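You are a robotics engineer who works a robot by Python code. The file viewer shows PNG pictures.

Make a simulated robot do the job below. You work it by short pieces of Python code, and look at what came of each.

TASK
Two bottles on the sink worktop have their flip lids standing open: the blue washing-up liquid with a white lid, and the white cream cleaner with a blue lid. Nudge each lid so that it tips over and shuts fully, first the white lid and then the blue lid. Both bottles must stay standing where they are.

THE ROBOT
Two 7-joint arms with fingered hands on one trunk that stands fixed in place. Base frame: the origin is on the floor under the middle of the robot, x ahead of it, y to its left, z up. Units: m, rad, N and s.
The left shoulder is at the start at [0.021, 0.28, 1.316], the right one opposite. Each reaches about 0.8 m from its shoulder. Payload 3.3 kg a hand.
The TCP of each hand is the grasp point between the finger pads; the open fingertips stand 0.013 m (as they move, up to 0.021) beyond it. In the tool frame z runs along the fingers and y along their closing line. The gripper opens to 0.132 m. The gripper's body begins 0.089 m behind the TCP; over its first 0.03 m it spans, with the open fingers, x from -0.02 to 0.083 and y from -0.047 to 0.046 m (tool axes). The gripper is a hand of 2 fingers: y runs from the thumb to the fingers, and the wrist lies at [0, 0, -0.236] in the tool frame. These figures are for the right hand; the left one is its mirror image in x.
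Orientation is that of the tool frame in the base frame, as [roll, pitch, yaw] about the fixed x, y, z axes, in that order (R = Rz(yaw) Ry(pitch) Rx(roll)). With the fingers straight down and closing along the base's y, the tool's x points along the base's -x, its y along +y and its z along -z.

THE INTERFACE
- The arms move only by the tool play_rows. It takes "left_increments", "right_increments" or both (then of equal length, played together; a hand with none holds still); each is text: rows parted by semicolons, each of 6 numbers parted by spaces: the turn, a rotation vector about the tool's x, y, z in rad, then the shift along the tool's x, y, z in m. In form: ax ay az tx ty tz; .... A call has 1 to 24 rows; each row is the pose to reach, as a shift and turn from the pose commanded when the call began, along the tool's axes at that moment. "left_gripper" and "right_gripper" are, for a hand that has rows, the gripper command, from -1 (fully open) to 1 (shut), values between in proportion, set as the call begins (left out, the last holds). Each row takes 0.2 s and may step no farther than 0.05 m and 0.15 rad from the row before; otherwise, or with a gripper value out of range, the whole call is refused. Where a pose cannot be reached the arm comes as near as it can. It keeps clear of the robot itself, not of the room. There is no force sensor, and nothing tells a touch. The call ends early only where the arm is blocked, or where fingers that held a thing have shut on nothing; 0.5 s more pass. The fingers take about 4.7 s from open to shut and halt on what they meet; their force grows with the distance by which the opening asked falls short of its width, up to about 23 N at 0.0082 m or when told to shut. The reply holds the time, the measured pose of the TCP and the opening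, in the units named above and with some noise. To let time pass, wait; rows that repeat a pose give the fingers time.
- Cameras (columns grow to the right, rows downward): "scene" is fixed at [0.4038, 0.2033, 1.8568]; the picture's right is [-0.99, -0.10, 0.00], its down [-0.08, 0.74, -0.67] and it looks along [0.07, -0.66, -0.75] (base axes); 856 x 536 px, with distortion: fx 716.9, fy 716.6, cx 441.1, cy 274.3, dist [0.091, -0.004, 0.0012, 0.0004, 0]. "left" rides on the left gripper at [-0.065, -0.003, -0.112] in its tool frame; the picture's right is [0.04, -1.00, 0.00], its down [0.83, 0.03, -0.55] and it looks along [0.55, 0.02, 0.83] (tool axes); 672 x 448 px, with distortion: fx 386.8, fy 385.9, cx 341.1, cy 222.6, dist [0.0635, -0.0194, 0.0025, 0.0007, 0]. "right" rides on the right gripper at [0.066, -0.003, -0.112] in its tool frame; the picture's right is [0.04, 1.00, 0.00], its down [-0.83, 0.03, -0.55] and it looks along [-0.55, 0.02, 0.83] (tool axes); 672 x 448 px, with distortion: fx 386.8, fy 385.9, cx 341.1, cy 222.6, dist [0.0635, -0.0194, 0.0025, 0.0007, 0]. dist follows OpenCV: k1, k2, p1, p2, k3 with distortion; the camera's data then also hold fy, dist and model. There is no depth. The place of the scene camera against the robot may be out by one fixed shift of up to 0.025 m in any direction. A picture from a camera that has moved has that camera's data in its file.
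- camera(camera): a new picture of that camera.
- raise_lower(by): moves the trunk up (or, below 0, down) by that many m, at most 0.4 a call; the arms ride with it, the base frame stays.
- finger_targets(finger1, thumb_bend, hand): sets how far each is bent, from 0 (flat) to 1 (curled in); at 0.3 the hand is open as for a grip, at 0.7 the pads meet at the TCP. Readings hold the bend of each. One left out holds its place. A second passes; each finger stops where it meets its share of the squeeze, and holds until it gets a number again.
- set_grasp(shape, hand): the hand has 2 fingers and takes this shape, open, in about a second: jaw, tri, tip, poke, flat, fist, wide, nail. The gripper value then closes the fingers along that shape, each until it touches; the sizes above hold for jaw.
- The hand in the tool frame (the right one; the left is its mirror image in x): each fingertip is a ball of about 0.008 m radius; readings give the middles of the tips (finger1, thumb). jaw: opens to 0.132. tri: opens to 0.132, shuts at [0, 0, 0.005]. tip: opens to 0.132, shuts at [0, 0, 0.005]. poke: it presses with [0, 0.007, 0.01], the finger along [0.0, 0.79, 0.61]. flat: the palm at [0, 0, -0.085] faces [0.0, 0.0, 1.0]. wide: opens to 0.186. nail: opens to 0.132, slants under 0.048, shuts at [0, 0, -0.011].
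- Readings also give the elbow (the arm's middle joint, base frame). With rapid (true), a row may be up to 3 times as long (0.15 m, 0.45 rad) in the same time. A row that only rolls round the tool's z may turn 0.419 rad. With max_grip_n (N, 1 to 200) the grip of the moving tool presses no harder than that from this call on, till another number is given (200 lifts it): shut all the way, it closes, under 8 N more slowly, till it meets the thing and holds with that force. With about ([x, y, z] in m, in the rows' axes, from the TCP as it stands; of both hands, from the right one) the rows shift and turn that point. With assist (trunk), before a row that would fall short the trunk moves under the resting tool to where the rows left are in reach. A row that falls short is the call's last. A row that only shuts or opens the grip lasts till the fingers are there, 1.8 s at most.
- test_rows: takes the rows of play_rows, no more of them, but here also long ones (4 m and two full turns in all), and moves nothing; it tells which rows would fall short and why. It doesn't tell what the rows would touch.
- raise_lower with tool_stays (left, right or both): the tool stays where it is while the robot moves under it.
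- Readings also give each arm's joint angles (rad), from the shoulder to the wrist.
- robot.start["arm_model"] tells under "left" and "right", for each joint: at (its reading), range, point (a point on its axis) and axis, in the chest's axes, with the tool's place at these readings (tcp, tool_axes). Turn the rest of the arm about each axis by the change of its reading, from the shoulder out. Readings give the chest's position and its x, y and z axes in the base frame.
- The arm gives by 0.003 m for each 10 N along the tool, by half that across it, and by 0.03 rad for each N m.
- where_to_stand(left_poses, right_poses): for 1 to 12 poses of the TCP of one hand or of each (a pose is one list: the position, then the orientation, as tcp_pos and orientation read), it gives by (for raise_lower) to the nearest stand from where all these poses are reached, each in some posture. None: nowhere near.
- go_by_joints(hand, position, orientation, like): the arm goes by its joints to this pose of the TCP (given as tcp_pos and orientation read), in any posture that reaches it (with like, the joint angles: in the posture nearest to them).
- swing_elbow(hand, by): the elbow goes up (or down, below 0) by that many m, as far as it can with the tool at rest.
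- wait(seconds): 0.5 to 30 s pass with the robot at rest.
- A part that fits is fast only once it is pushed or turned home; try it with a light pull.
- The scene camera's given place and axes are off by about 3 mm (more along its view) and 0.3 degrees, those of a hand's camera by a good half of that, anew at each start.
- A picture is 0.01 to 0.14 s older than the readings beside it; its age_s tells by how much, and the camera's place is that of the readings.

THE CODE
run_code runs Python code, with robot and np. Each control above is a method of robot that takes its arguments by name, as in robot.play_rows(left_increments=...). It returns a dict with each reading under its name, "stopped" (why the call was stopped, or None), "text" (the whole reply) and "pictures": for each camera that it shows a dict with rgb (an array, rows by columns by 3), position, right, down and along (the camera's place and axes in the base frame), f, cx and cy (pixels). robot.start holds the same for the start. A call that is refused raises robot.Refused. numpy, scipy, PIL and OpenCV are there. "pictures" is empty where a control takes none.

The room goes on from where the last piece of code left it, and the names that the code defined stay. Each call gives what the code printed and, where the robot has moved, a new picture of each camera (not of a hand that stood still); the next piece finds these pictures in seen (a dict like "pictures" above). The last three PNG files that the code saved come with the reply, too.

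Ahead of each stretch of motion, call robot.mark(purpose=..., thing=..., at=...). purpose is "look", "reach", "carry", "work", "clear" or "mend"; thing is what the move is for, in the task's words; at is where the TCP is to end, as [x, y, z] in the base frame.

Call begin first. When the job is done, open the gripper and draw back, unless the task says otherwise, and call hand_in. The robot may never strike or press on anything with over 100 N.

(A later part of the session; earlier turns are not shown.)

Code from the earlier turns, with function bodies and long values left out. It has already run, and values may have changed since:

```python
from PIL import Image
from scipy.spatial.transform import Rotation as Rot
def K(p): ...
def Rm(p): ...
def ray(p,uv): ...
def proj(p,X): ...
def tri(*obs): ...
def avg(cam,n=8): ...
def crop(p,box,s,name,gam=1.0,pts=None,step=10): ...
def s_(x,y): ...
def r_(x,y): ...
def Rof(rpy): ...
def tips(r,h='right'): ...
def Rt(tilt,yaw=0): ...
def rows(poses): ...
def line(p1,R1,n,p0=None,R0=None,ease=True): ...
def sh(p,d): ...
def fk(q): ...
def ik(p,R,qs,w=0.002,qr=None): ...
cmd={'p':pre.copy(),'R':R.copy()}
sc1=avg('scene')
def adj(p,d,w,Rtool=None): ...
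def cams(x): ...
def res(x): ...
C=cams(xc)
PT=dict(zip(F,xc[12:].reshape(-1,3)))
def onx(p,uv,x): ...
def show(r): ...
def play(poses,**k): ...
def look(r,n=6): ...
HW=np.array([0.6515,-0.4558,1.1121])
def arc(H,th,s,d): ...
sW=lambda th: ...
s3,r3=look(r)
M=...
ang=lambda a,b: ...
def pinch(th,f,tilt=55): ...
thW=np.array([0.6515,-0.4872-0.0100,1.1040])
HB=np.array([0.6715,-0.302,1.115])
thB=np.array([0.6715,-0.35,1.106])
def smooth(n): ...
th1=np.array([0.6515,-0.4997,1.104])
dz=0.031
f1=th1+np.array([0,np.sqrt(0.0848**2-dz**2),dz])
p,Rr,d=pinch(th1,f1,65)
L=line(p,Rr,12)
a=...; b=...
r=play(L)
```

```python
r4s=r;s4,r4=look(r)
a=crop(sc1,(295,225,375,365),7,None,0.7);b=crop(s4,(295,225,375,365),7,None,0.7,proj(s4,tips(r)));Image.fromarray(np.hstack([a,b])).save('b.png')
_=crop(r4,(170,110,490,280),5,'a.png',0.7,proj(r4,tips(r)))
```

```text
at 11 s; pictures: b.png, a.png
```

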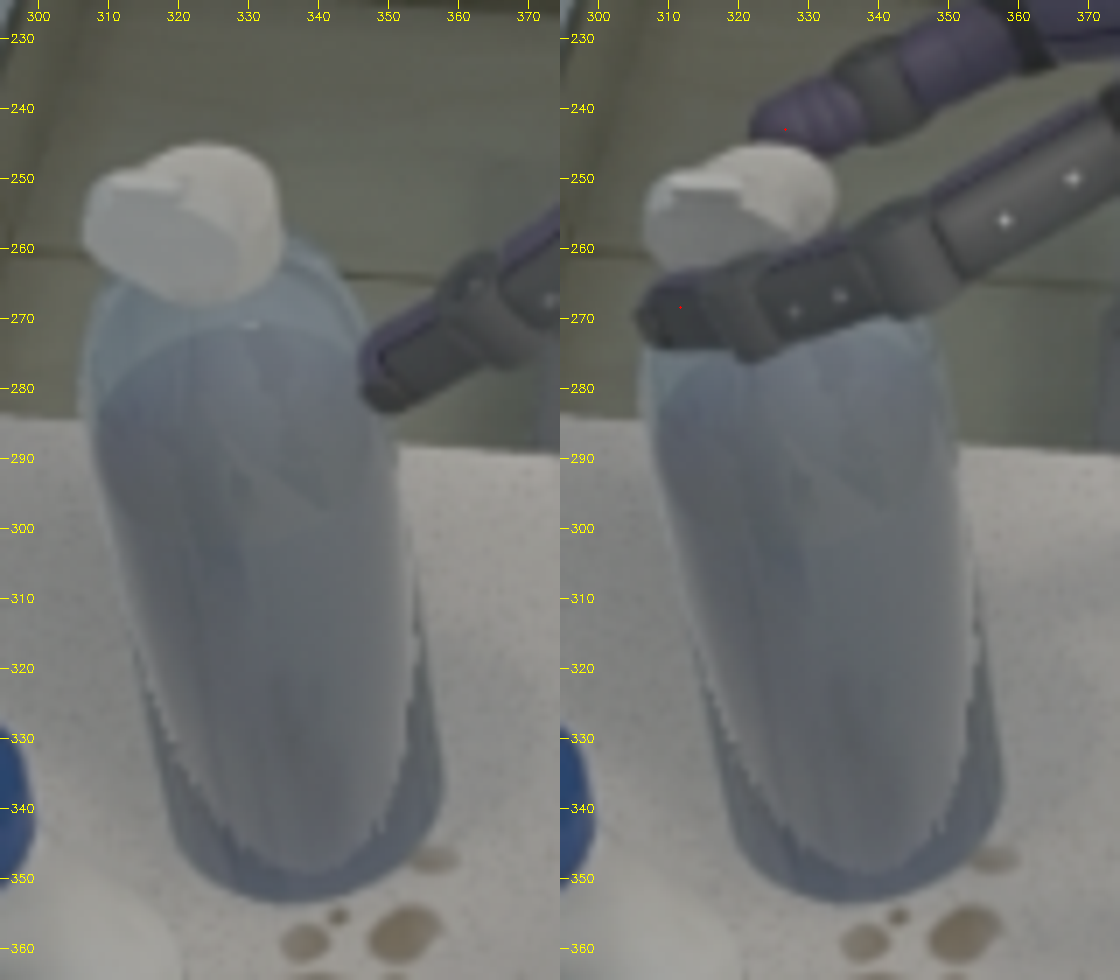

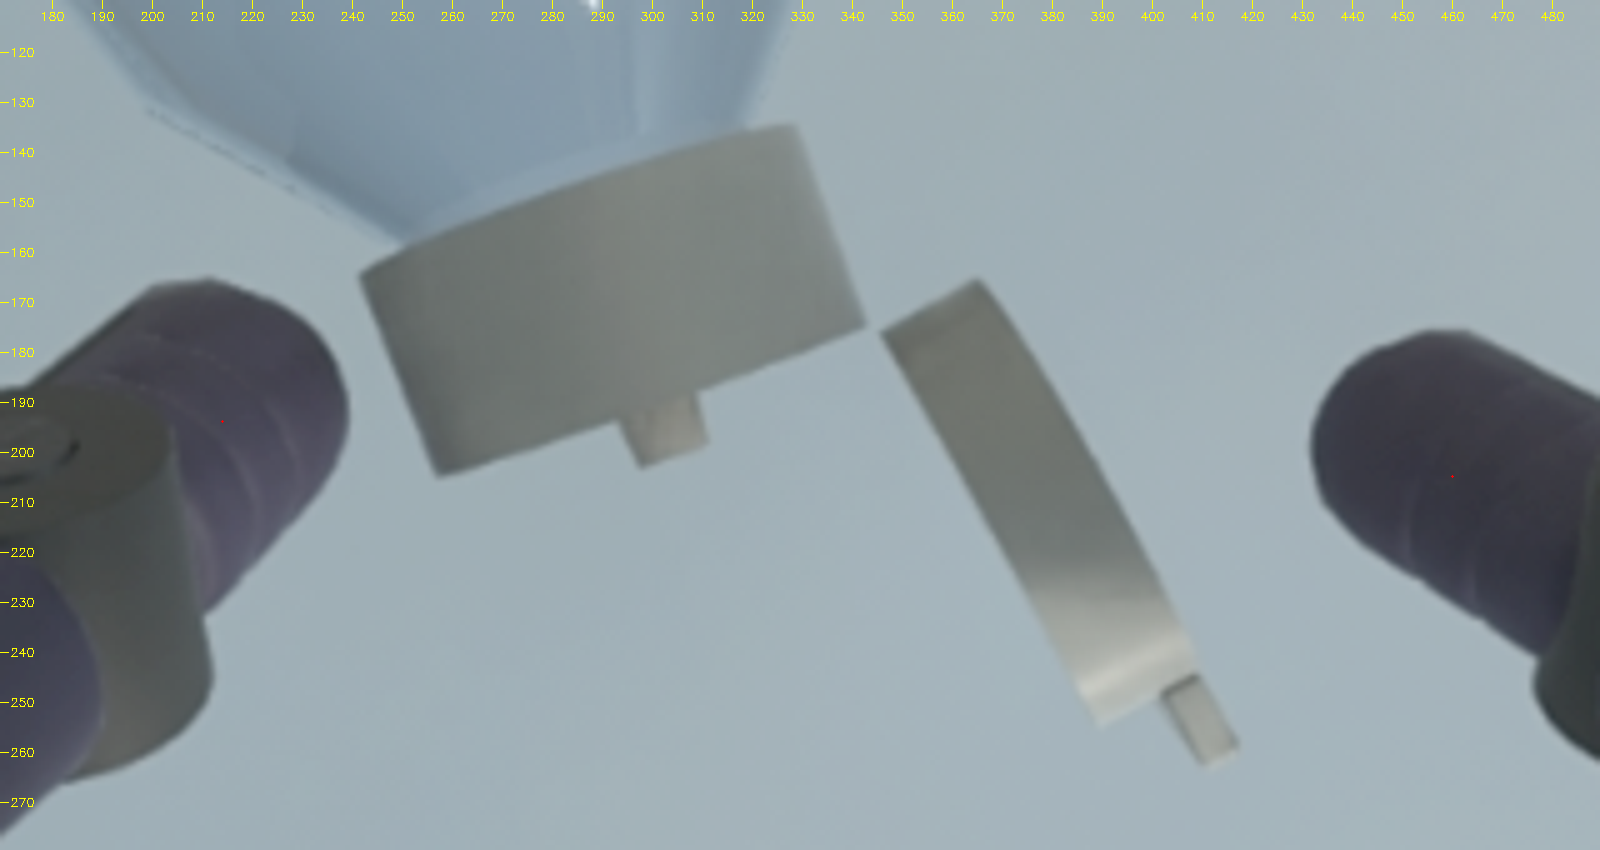

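```python
M={n:onx(r4,uv,0.652) for n,uv in dict(front=(257,205),frontlow=(241.3,164),back=(342.7,174.7),lid_in_bot=(345.7,175.7),lid_out_bot=(365,165.3),lid_in_top=(389.5,255)).items()};print(M)
HW=np.r_[0.6515,((M['back']+M['lid_in_bot'])/2)[1:]];yf=M['front'][1];zc=M['front'][2]
def plan(thumb0,f0,thumb_of,f_of,th_a,th_b,tilt=65,v=0.0056):
    TT=[];FF=[]
    for s in np.linspace(0,1,30)[:-1]: TT.append(thumb0+(thumb_of(th_a)-thumb0)*s);FF.append(f0+(f_of(th_a)-f0)*s)
    for th in np.linspace(th_a,th_b,100): TT.append(thumb_of(th));FF.append(f_of(th))
    TT=np.array(TT);FF=np.array(FF);D=np.linalg.norm(TT-FF,axis=1);n=int(np.ceil((D[0]-D[-1])/v));L=[]
    for i in range(1,n+1):
        k=np.argmin(abs(D-max(D[0]-v*i,D[-1])));L.append(pinch(TT[k],FF[k],tilt)[:2]);print(TT[k],FF[k],D[k].round(4),np.degrees(np.arcsin(L[-1][1][2,1])).round(1))
    return L,(0.0848-D[-1])/0.0678
thumbW=lambda th:np.array([0.6515,yf-0.0092,zc-0.0062-0.003*(100-th)/60])
fW=lambda th:arc(HW,th,0.018+0.010*th/100,0.0178)
L,g=plan(th1,f1,thumbW,fW,100,45);print(g)
robot.mark(purpose='work',thing='white lid of the blue washing-up liquid',at=L[-1][0].tolist())
r=play(L,right_gripper=float(g),max_grip_n=8)
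```

```text
{'front': array([ 0.652, -0.487,  1.111]), 'frontlow': array([ 0.652 , -0.4869,  1.0962]), 'back': array([ 0.652 , -0.4556,  1.1109]), 'lid_in_bot': array([ 0.652 , -0.4547,  1.1115]), 'lid_out_bot': array([ 0.652 , -0.4473,  1.1104]), 'lid_in_top': array([ 0.652 , -0.4493,  1.143 ])}
[ 0.6515 -0.4984  1.1043] [ 0.6515 -0.4253  1.1353] 0.0793 23.0
[ 0.6515 -0.4969  1.1046] [ 0.6515 -0.4303  1.1355] 0.0734 24.9
[ 0.6515 -0.4962  1.1043] [ 0.6515 -0.4371  1.1381] 0.068 29.8
[ 0.6515 -0.4962  1.1034] [ 0.6515 -0.4462  1.1407] 0.0624 36.8
[ 0.6515 -0.4962  1.1025] [ 0.6515 -0.4541  1.1407] 0.0568 42.2
[ 0.6515 -0.4962  1.102 ] [ 0.6515 -0.4585  1.1397] 0.0533 45.0
0.4650347422831451
None t 12.9 tcp [0.6471, -0.4784, 1.123] [1.965, 0.694, 2.15] cmd [ 0.6467 -0.4782  1.1227] w 0.0296 [0.62, 0.61] [[-0.0001, 0.0214, 0.0047], [-0.0002, -0.022, 0.0041]] 
 tips [ 0.6514 -0.462   1.1369  0.6509 -0.4928  1.1063] [0.791, 0.864, -0.283, 1.028, -0.759, 0.059, 0.037]
at 13 s; pictures: scene, right
```

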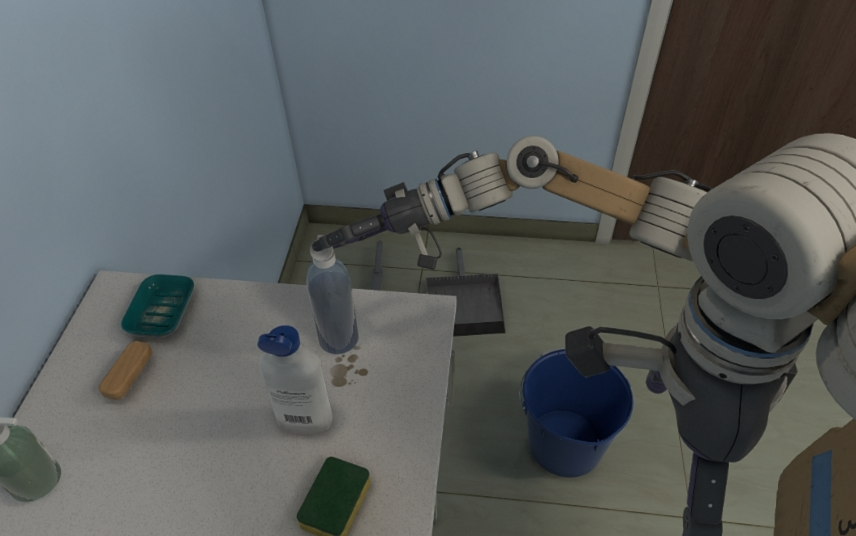

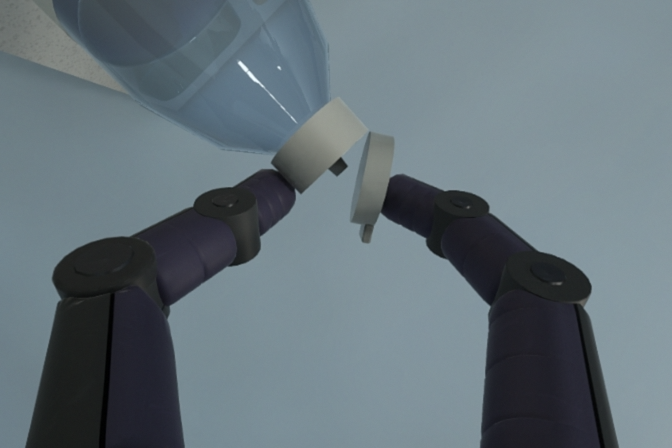

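```python
r5s=r;s5,r5=look(r)
print(r['text'])
a=crop(sc1,(295,225,375,365),7,None,0.7);b=crop(s5,(295,225,375,365),7,None,0.7,proj(s5,tips(r)));Image.fromarray(np.hstack([a,b])).save('b.png')
_=crop(r5,(210,85,470,260),6,'a.png',0.7,proj(r5,tips(r)))
print(robot.camera(camera='right')['text'])
```

```text
time: 12.9
left_tcp_pos: [0.2802, -0.0462, 1.378]
left_orientation: [3.14, -0.002, 3.141]
left_gripper_width: 0.1318
left_shape: jaw
left_bend: [0.3, 0.3]
left_fingertips: [[0.0003, 0.0746, 0.0052], [0.0002, -0.0745, 0.006]]
left_joint angles: [2.883, -0.332, -2.278, 1.079, -0.077, 1.641, -0.738]
left_elbow: [0.1072, 0.1635, 1.569]
right_tcp_pos: [0.6471, -0.4784, 1.123]
right_orientation: [1.965, 0.694, 2.15]
right_gripper_width: 0.0296
right_shape: jaw
right_bend: [0.62, 0.61]
right_fingertips: [[-0.0001, 0.0214, 0.0047], [-0.0002, -0.022, 0.0041]]
right_joint angles: [0.791, 0.864, -0.283, 1.028, -0.759, 0.059, 0.037]
right_elbow: [0.1775, -0.4968, 1.1973]
right joints allow a turn about the tool's z of: [6.283, -4.189]
trunk travel left (down, up): [-0.597, 0.164]
chest position: [0.0059, -0.0032, 1.3151]
chest axes: [[1.0, 0.0, -0.0084], [0.0, 1.0, 0.0027], [0.0084, -0.0027, 1.0]]
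taken
at 13 s; pictures: b.png, a.png
```

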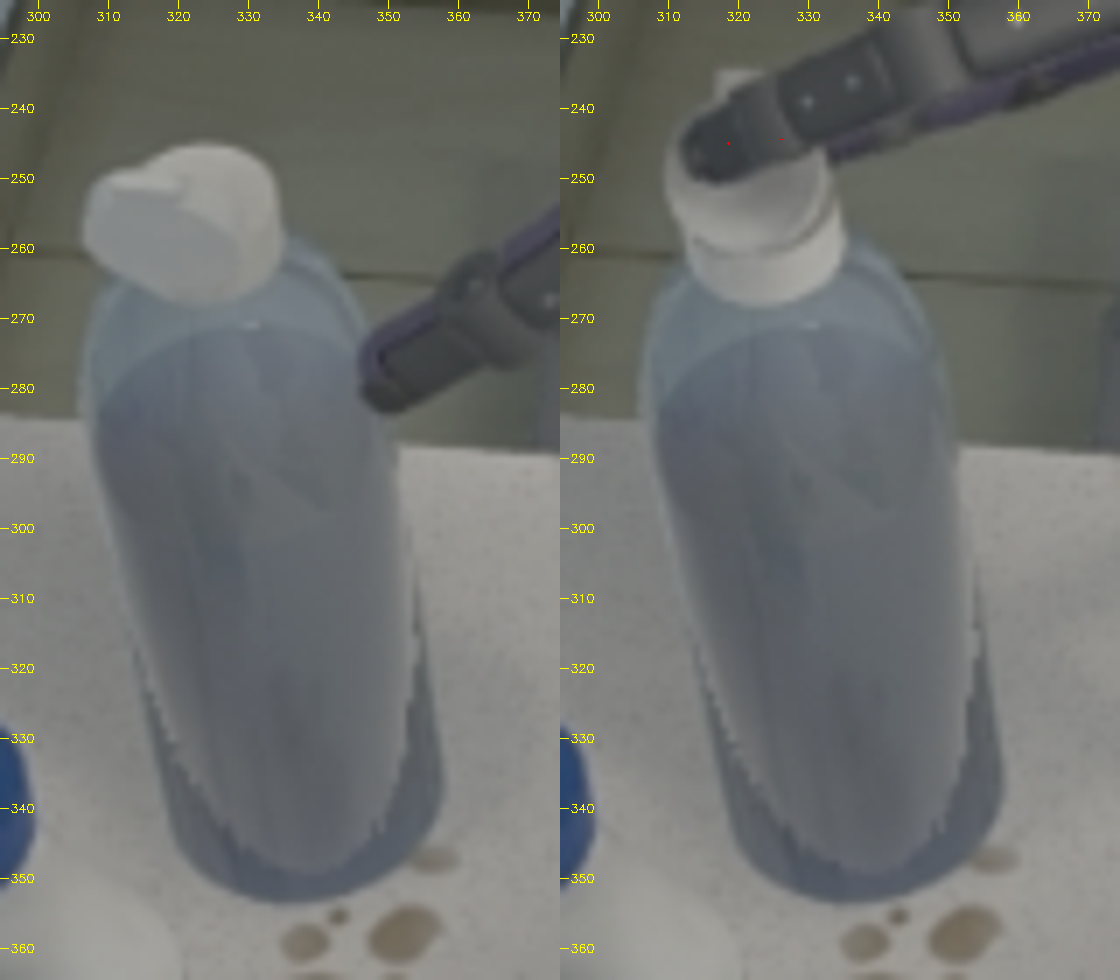

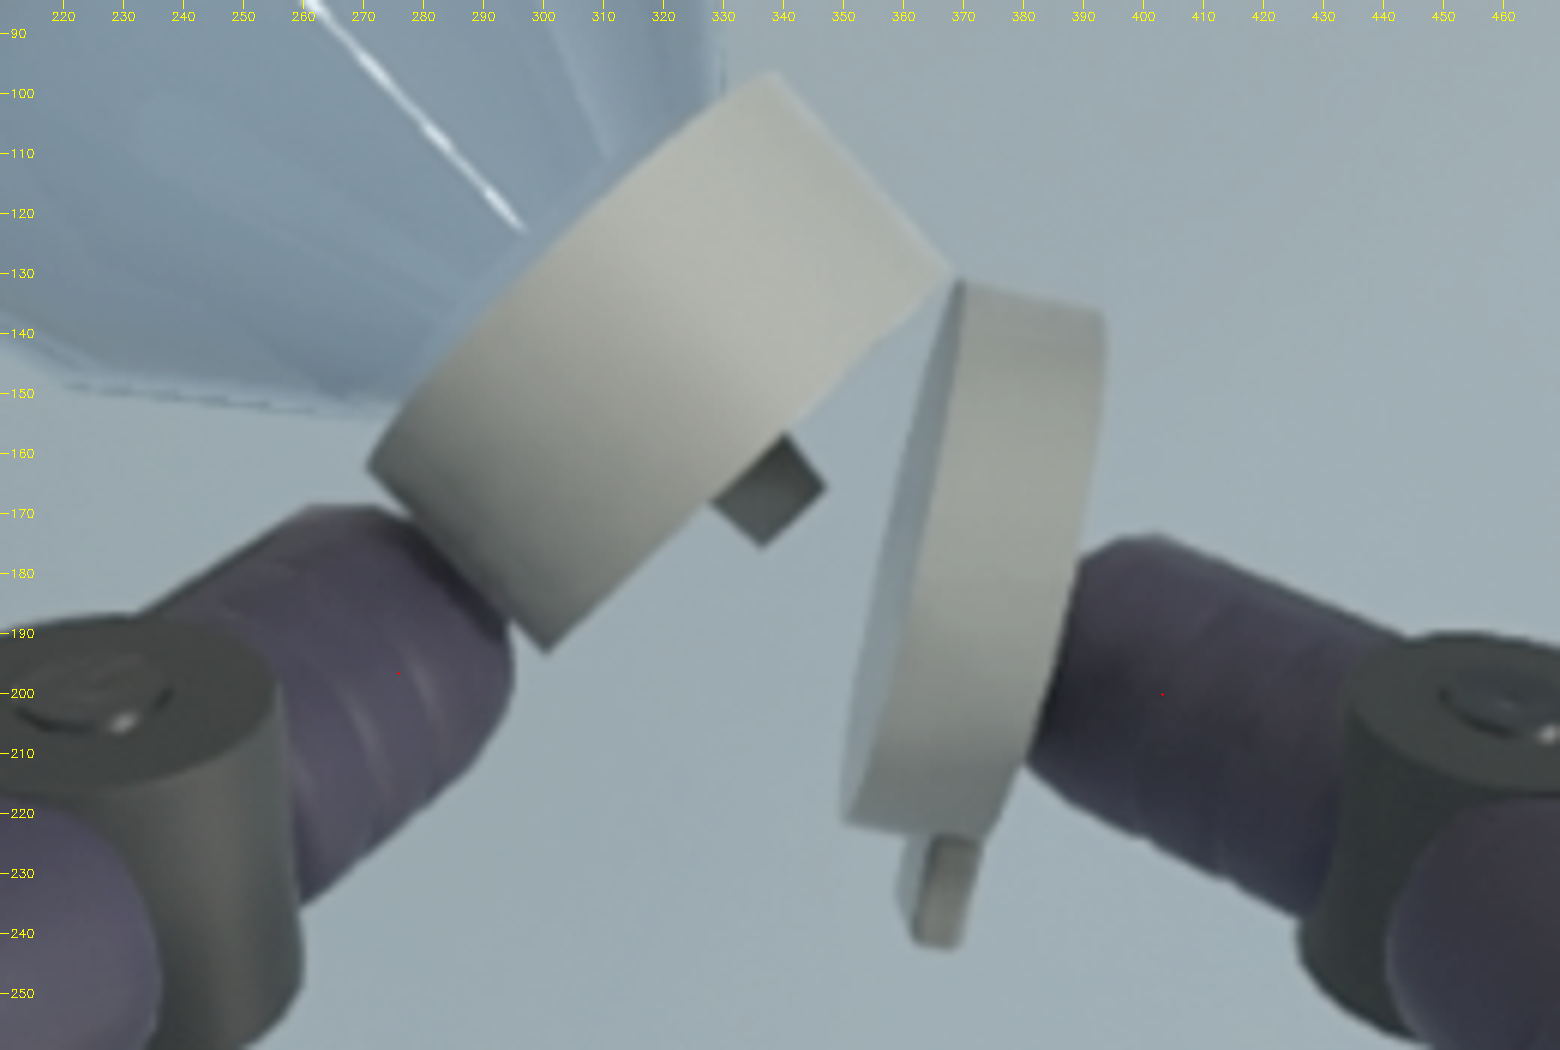

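```python
M={n:onx(r5,uv,0.652) for n,uv in dict(front=(300.5,193.5),frontlow=(270.3,162.2),back=(368.3,129.5),lid_in_bot=(369.5,130.7),lid_out_bot=(393.3,136.5),lid_in_top=(351,222)).items()};print(M)
HW=np.r_[0.6515,((M['back']+M['lid_in_bot'])/2)[1:]];th0=ang(M['lid_in_bot'],M['lid_in_top'])
f=tips(r)[0];a=np.radians(th0);s0=(f-HW)@[0,-np.cos(a),np.sin(a)];d0=(f-HW)@[0,np.sin(a),np.cos(a)];print(th0,s0,d0,ang(M['back'],M['front']))
off=f-cmd['p']
B=[arc(HW,th0*(1-k),s0-0.003*k,d0+(0.0148-d0)*k) for k in (0.12,0.3,0.5,0.68,0.83,0.94,1)];print(np.array(B))
robot.mark(purpose='work',thing='white lid of the blue washing-up liquid',at=(B[-1]-off).tolist())
Rr=cmd['R'];r=play([(b-off,Rr) for b in B])
s6,r6=look(r);_=crop(r6,(230,95,490,270),6,'a.png',0.7,proj(r6,tips(r)))
```

```text
{'front': array([ 0.652 , -0.4861,  1.1112]), 'frontlow': array([ 0.652 , -0.4862,  1.0967]), 'back': array([ 0.652 , -0.4547,  1.1112]), 'lid_in_bot': array([ 0.652 , -0.4547,  1.1118]), 'lid_out_bot': array([ 0.652 , -0.4501,  1.1187]), 'lid_in_top': array([ 0.652 , -0.4802,  1.1303])}
35.870784333027466 0.020744632664685757 0.01627689588940591 -0.09450987098290062
[[ 0.6515 -0.4636  1.1359]
 [ 0.6515 -0.466   1.1343]
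 [ 0.6515 -0.4682  1.1322]
 [ 0.6515 -0.47    1.1302]
 [ 0.6515 -0.4713  1.1284]
 [ 0.6515 -0.4721  1.1271]
 [ 0.6515 -0.4725  1.1263]]
None t 14.8 tcp [0.6475, -0.4896, 1.1122] [1.965, 0.694, 2.152] cmd [ 0.6468 -0.4887  1.1122] w 0.0362 [0.58, 0.6] [[0.0004, 0.0271, 0.0052], [-0.0001, -0.0268, 0.0049]] 
 tips [ 0.652  -0.4687  1.1296  0.6521 -0.5071  1.0918] [0.812, 0.862, -0.307, 0.944, -0.757, 0.113, -0.009]
at 15 s; pictures: scene, right, a.png
```

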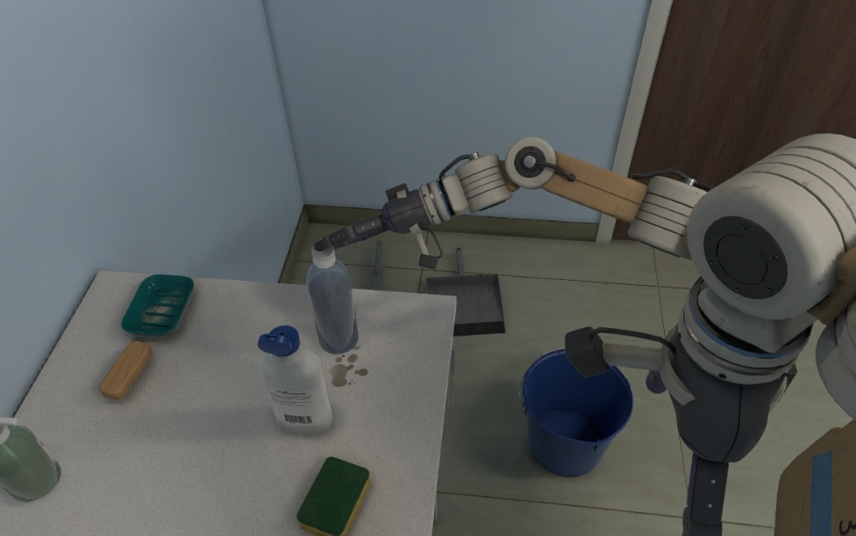

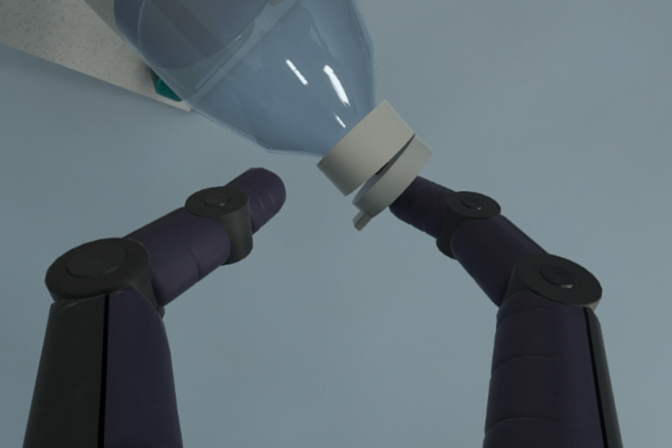

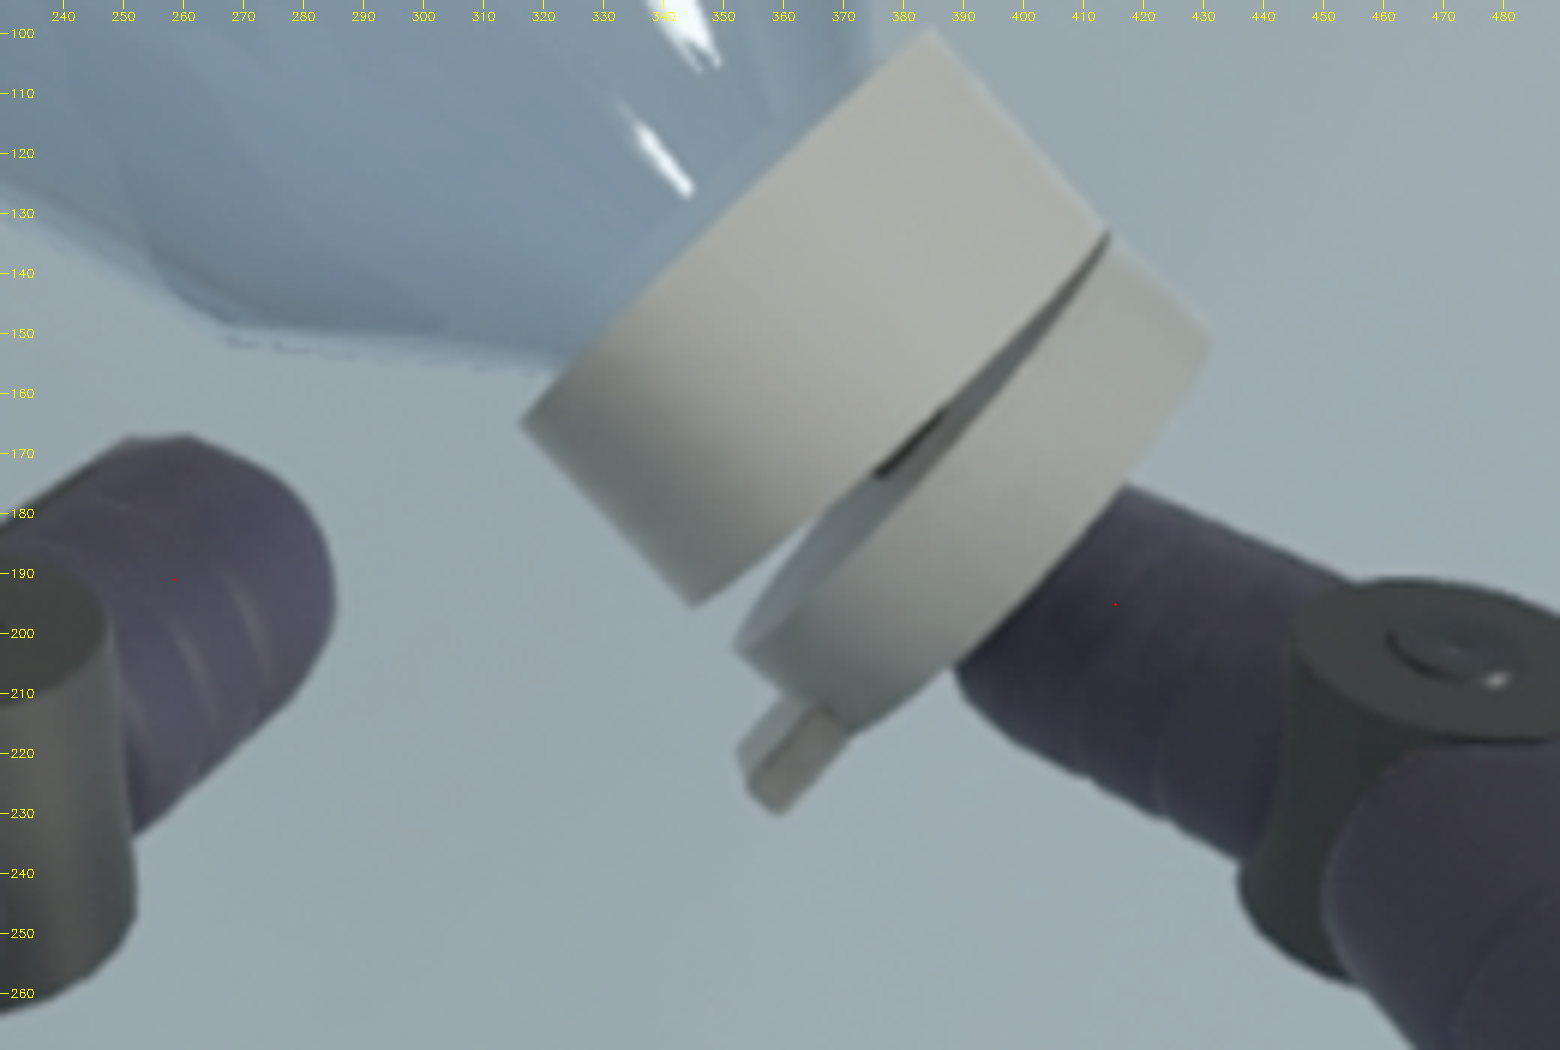

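```python
tgt=cmd['p']+[0,-0.0004,-0.003]
robot.mark(purpose='work',thing='white lid of the blue washing-up liquid',at=tgt.tolist())
r=play(line(tgt,cmd['R'],3,ease=False))
s7,r7=look(r);_=crop(r7,(230,95,490,270),6,'a.png',0.7,proj(r7,tips(r)))
```

```text
None t 16.1 tcp [0.647, -0.489, 1.1101] [1.964, 0.694, 2.148] cmd [ 0.6468 -0.4891  1.1092] w 0.0338 [0.59, 0.6] [[0.0, 0.0257, 0.0049], [-0.0001, -0.0268, 0.0049]] 
 tips [ 0.6514 -0.4694  1.1269  0.6515 -0.5065  1.0897] [0.813, 0.859, -0.311, 0.932, -0.752, 0.122, -0.016]
at 16 s; pictures: scene, a.png
```

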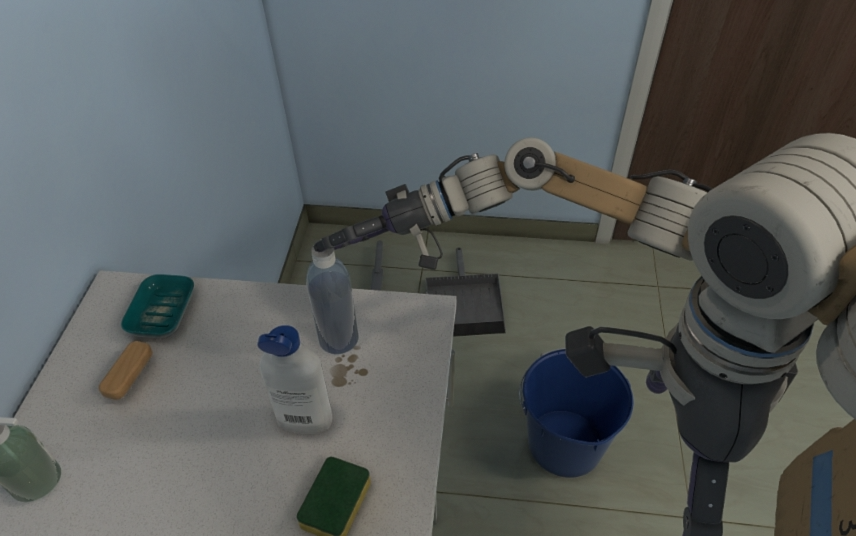

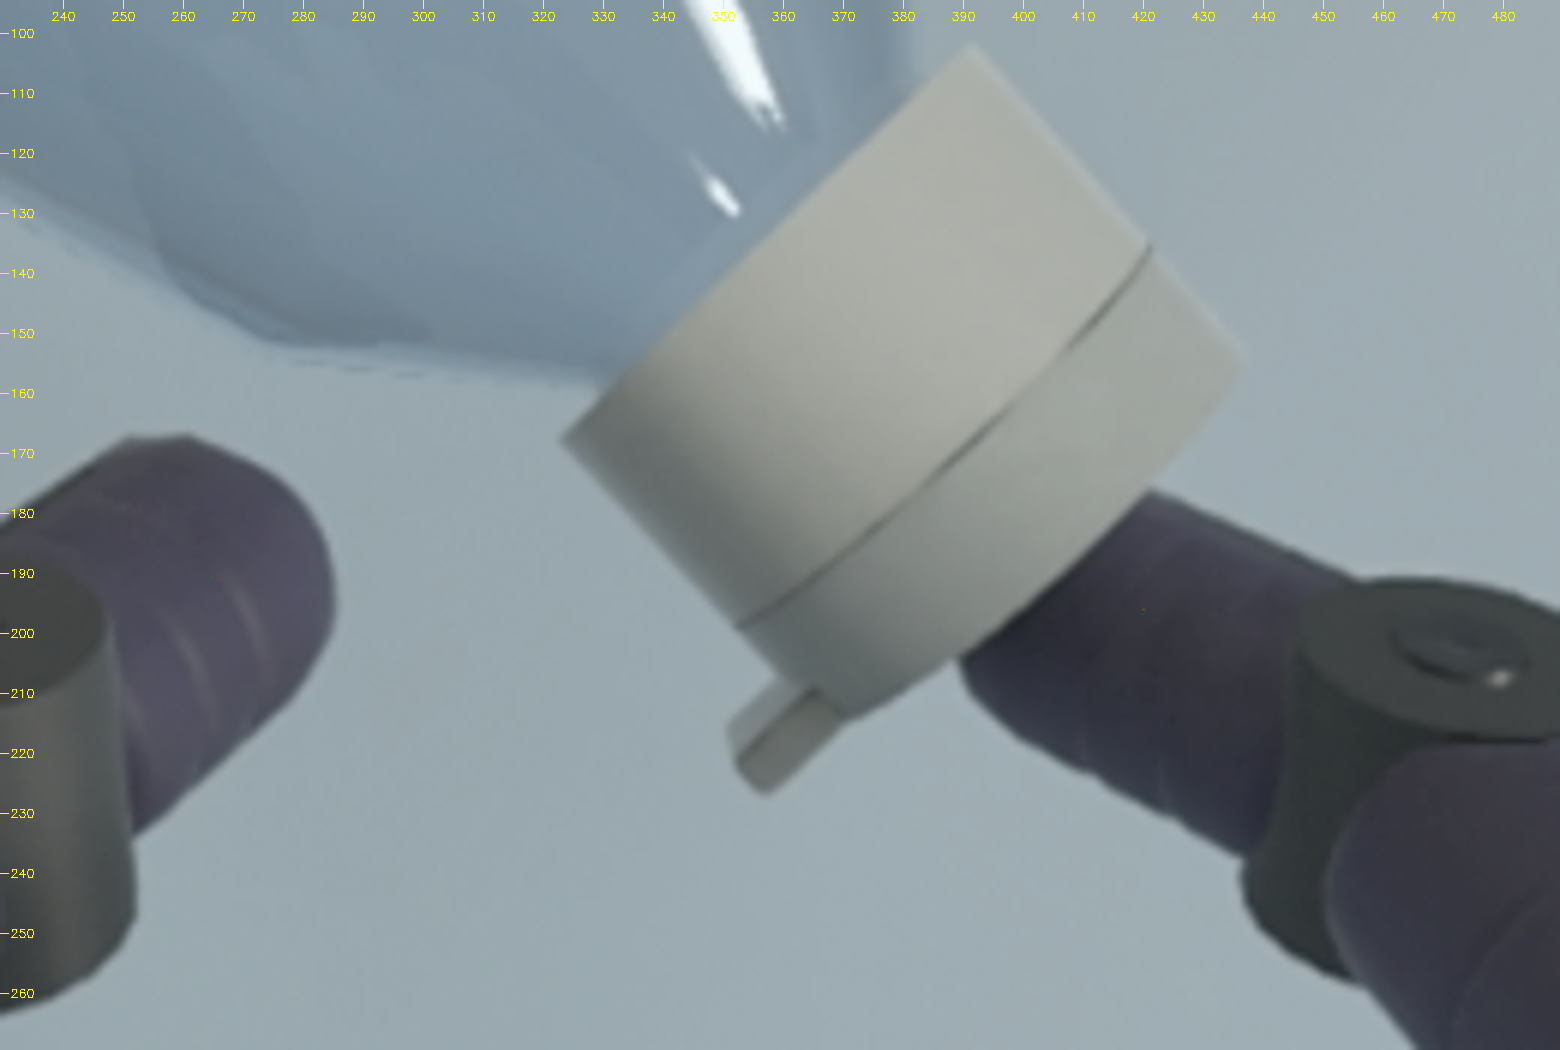

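```python
def bez(ctrl,R1,n):
    from math import comb
    P_=np.array([cmd['p']]+[np.array(c,float) for c in ctrl]);m=len(P_)-1;rv=Rot.from_matrix(cmd['R'].T@R1).as_rotvec()
    return [(sum(comb(m,k)*s**k*(1-s)**(m-k)*P_[k] for k in range(m+1)),cmd['R']@Rot.from_rotvec(rv*s).as_matrix()) for s in smooth(n)]
Rmid=pinch(np.zeros(3),np.array([0,np.cos(0.6),np.sin(0.6)]),65)[1]
tgt=np.array([0.592,-0.465,1.128])
robot.mark(purpose='clear',thing='white lid of the blue washing-up liquid',at=tgt.tolist())
r=play(bez([cmd['p']+[0,0,0.022],[0.605,-0.49,1.128],tgt],Rmid,8),right_gripper=-0.06)
s8,r8=look(r);_=crop(r8,(230,115,400,240),8,'a.png',0.7)
```

```text
None t 17.9 tcp [0.5921, -0.4663, 1.1278] [2.12, 0.843, 2.261] cmd [ 0.592 -0.465  1.128] w 0.0702 [0.49, 0.49] [[0.0, 0.0432, 0.0053], [0.0002, -0.0431, 0.005]] 
 tips [ 0.5968 -0.4294  1.1505  0.5967 -0.5005  1.1015] [0.478, 1.012, -0.152, 1.506, -0.691, -0.129, 0.143]
at 18 s; pictures: scene, right, a.png
```

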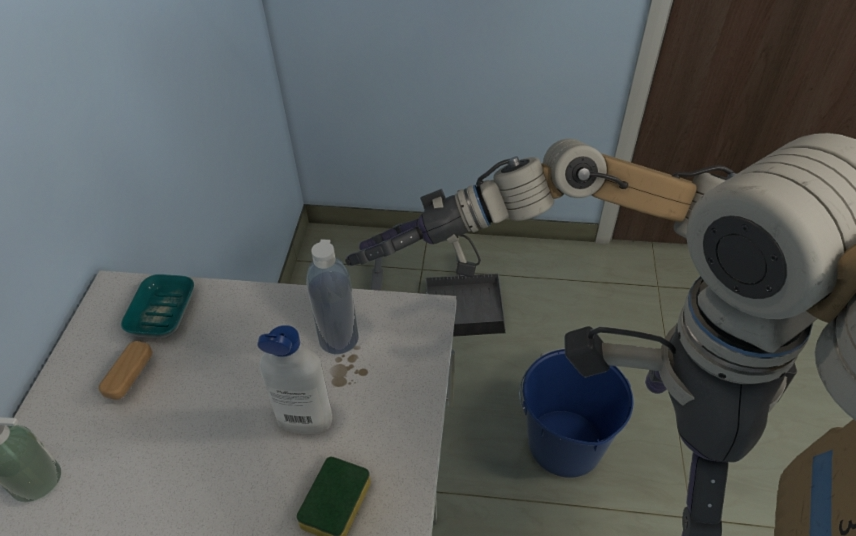

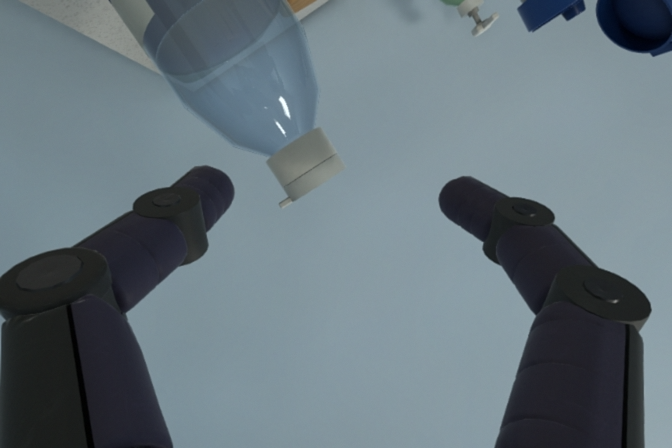

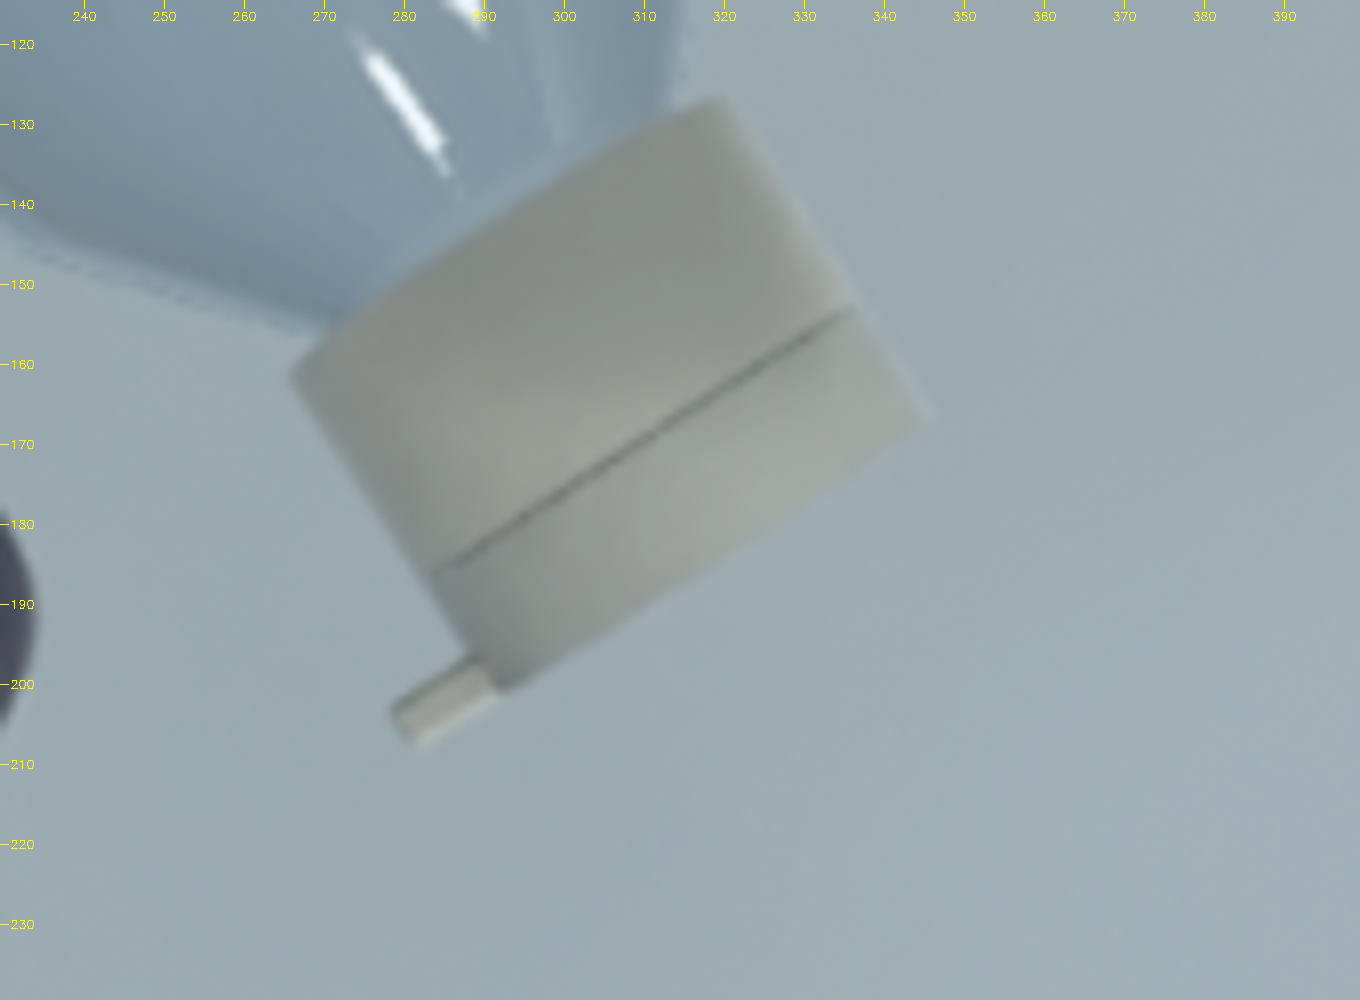

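```python
c1=C['r1'];cB=PT['nozB']
for uv in [(553.2,134),(554,111),(642.3,125),(643,99)]:
    o_,d_=ray(c1,uv);t=((cB-o_)[:2]@d_[:2])/(d_[:2]@d_[:2]);X=o_+t*d_;print(uv,np.linalg.norm((X-cB)[:2]).round(4),X[2].round(4))
for n,uv in dict(front=(327.3,400),back=(355,401),inb=(355.5,401),outb=(362,400),int_=(360.5,433),outt=(367.5,432)).items(): print(n,onx(C['r0'],uv,0.671))
thB0=np.array([0.6715,-0.354,1.107]);fB0=np.array([0.6715,-0.2685,1.143])
p,Rr,d=pinch(thB0,fB0,65);print(p,d)
L=bez([[0.585,-0.35,1.128],[0.585,p[1],p[2]],[0.61,p[1],p[2]],p],Rr,16)
for a,b in L: print(a+b@[0,d/2,0.005],a+b@[0,-d/2,0.005])
print(robot.test_rows(right_increments=rows(L))['text'])
```

```text
(553.2, 134) 0.0198 1.1119
(554, 111) 0.0197 1.0985
(642.3, 125) 0.0198 1.1119
(643, 99) 0.0199 1.0983
front [ 0.671  -0.3405  1.1112]
back [ 0.671  -0.3018  1.1117]
inb [ 0.671  -0.3011  1.1117]
outb [ 0.671  -0.2919  1.11  ]
int_ [ 0.671  -0.2962  1.155 ]
outt [ 0.671  -0.287   1.1536]
[ 0.6667 -0.3114  1.127 ] 0.09276987657639733
[ 0.5962 -0.4204  1.1524] [ 0.5962 -0.497   1.1001]
[ 0.5954 -0.4064  1.1521] [ 0.5954 -0.4834  1.1004]
[ 0.5944 -0.3864  1.1517] [ 0.5944 -0.4639  1.1007]
[ 0.5934 -0.3635  1.1511] [ 0.5934 -0.4417  1.1011]
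[ 0.5932 -0.3405  1.1504] [ 0.5932 -0.4194  1.1016]
[ 0.594  -0.3196  1.1495] [ 0.594  -0.3993  1.1021]
[ 0.5966 -0.3022  1.1486] [ 0.5966 -0.3828  1.1027]
[ 0.6013 -0.2889  1.1477] [ 0.6013 -0.3703  1.1033]
[ 0.6083 -0.2796  1.1468] [ 0.6083 -0.3619  1.1039]
[ 0.6175 -0.2738  1.1459] [ 0.6175 -0.3568  1.1046]
[ 0.6285 -0.2705  1.1452] [ 0.6285 -0.3542  1.1052]
[ 0.6403 -0.2689  1.1445] [ 0.6403 -0.3532  1.1058]
[ 0.6519 -0.2682  1.1439] [ 0.6519 -0.353   1.1063]
[ 0.6618 -0.2679  1.1435] [ 0.6618 -0.3531  1.1067]
[ 0.6687 -0.2678  1.1432] [ 0.6687 -0.3532  1.107 ]
[ 0.6712 -0.2678  1.1431] [ 0.6712 -0.3533  1.1071]
every row is in reach
right fingertips at the last pose, as now bent (base frame): [[0.671, -0.271, 1.142], [0.671, -0.35, 1.108]]
at 18 s; pictures: scene
```

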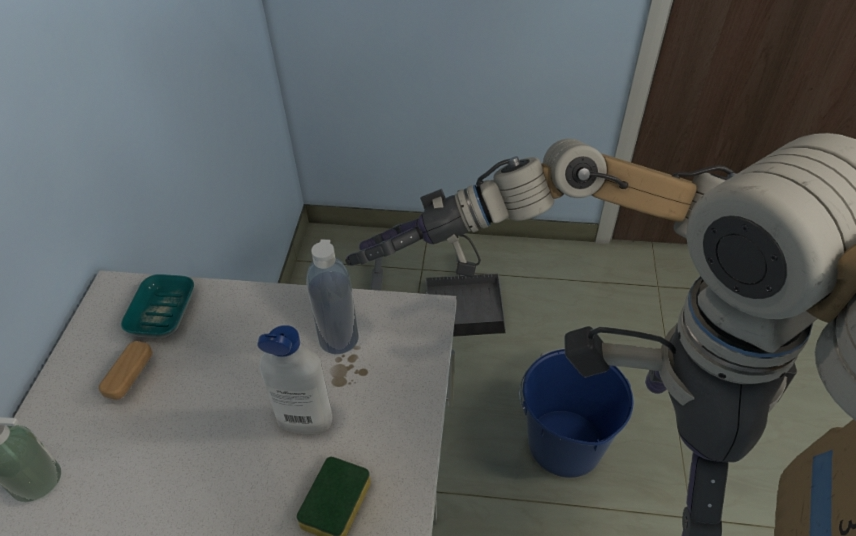

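```python
thB0=np.array([0.6715,-0.357,1.1065]);fB0=np.array([0.6715,-0.2700,1.1435])
p,Rr,d=pinch(thB0,fB0,65)
L=bez([[0.585,-0.35,1.128],[0.585,p[1],p[2]],[0.61,p[1],p[2]],p],Rr,16)
robot.mark(purpose='reach',thing='blue lid of the white cream cleaner',at=p.tolist())
r=play(L,right_gripper=-0.18)
s9,r9=look(r);_=crop(r9,(160,90,510,290),4,'a.png',0.6,proj(r9,tips(r)))
a=crop(sc1,(245,305,345,445),7,None,0.6);b=crop(s9,(245,305,345,445),7,None,0.6,proj(s9,tips(r)));Image.fromarray(np.hstack([a,b])).save('b.png')
```

```text
None t 21.4 tcp [0.6669, -0.314, 1.1281] [2.344, 0.982, 2.44] cmd [ 0.6667 -0.3136  1.127 ] w 0.0772 [0.47, 0.47] [[-0.0003, 0.0474, 0.0052], [-0.0002, -0.0473, 0.0048]] 
 tips [ 0.6716 -0.2697  1.1452  0.6715 -0.3567  1.1076] [0.794, 0.635, -0.466, 1.494, -0.578, -0.625, -0.082]
at 21 s; pictures: scene, right, a.png, b.png
```

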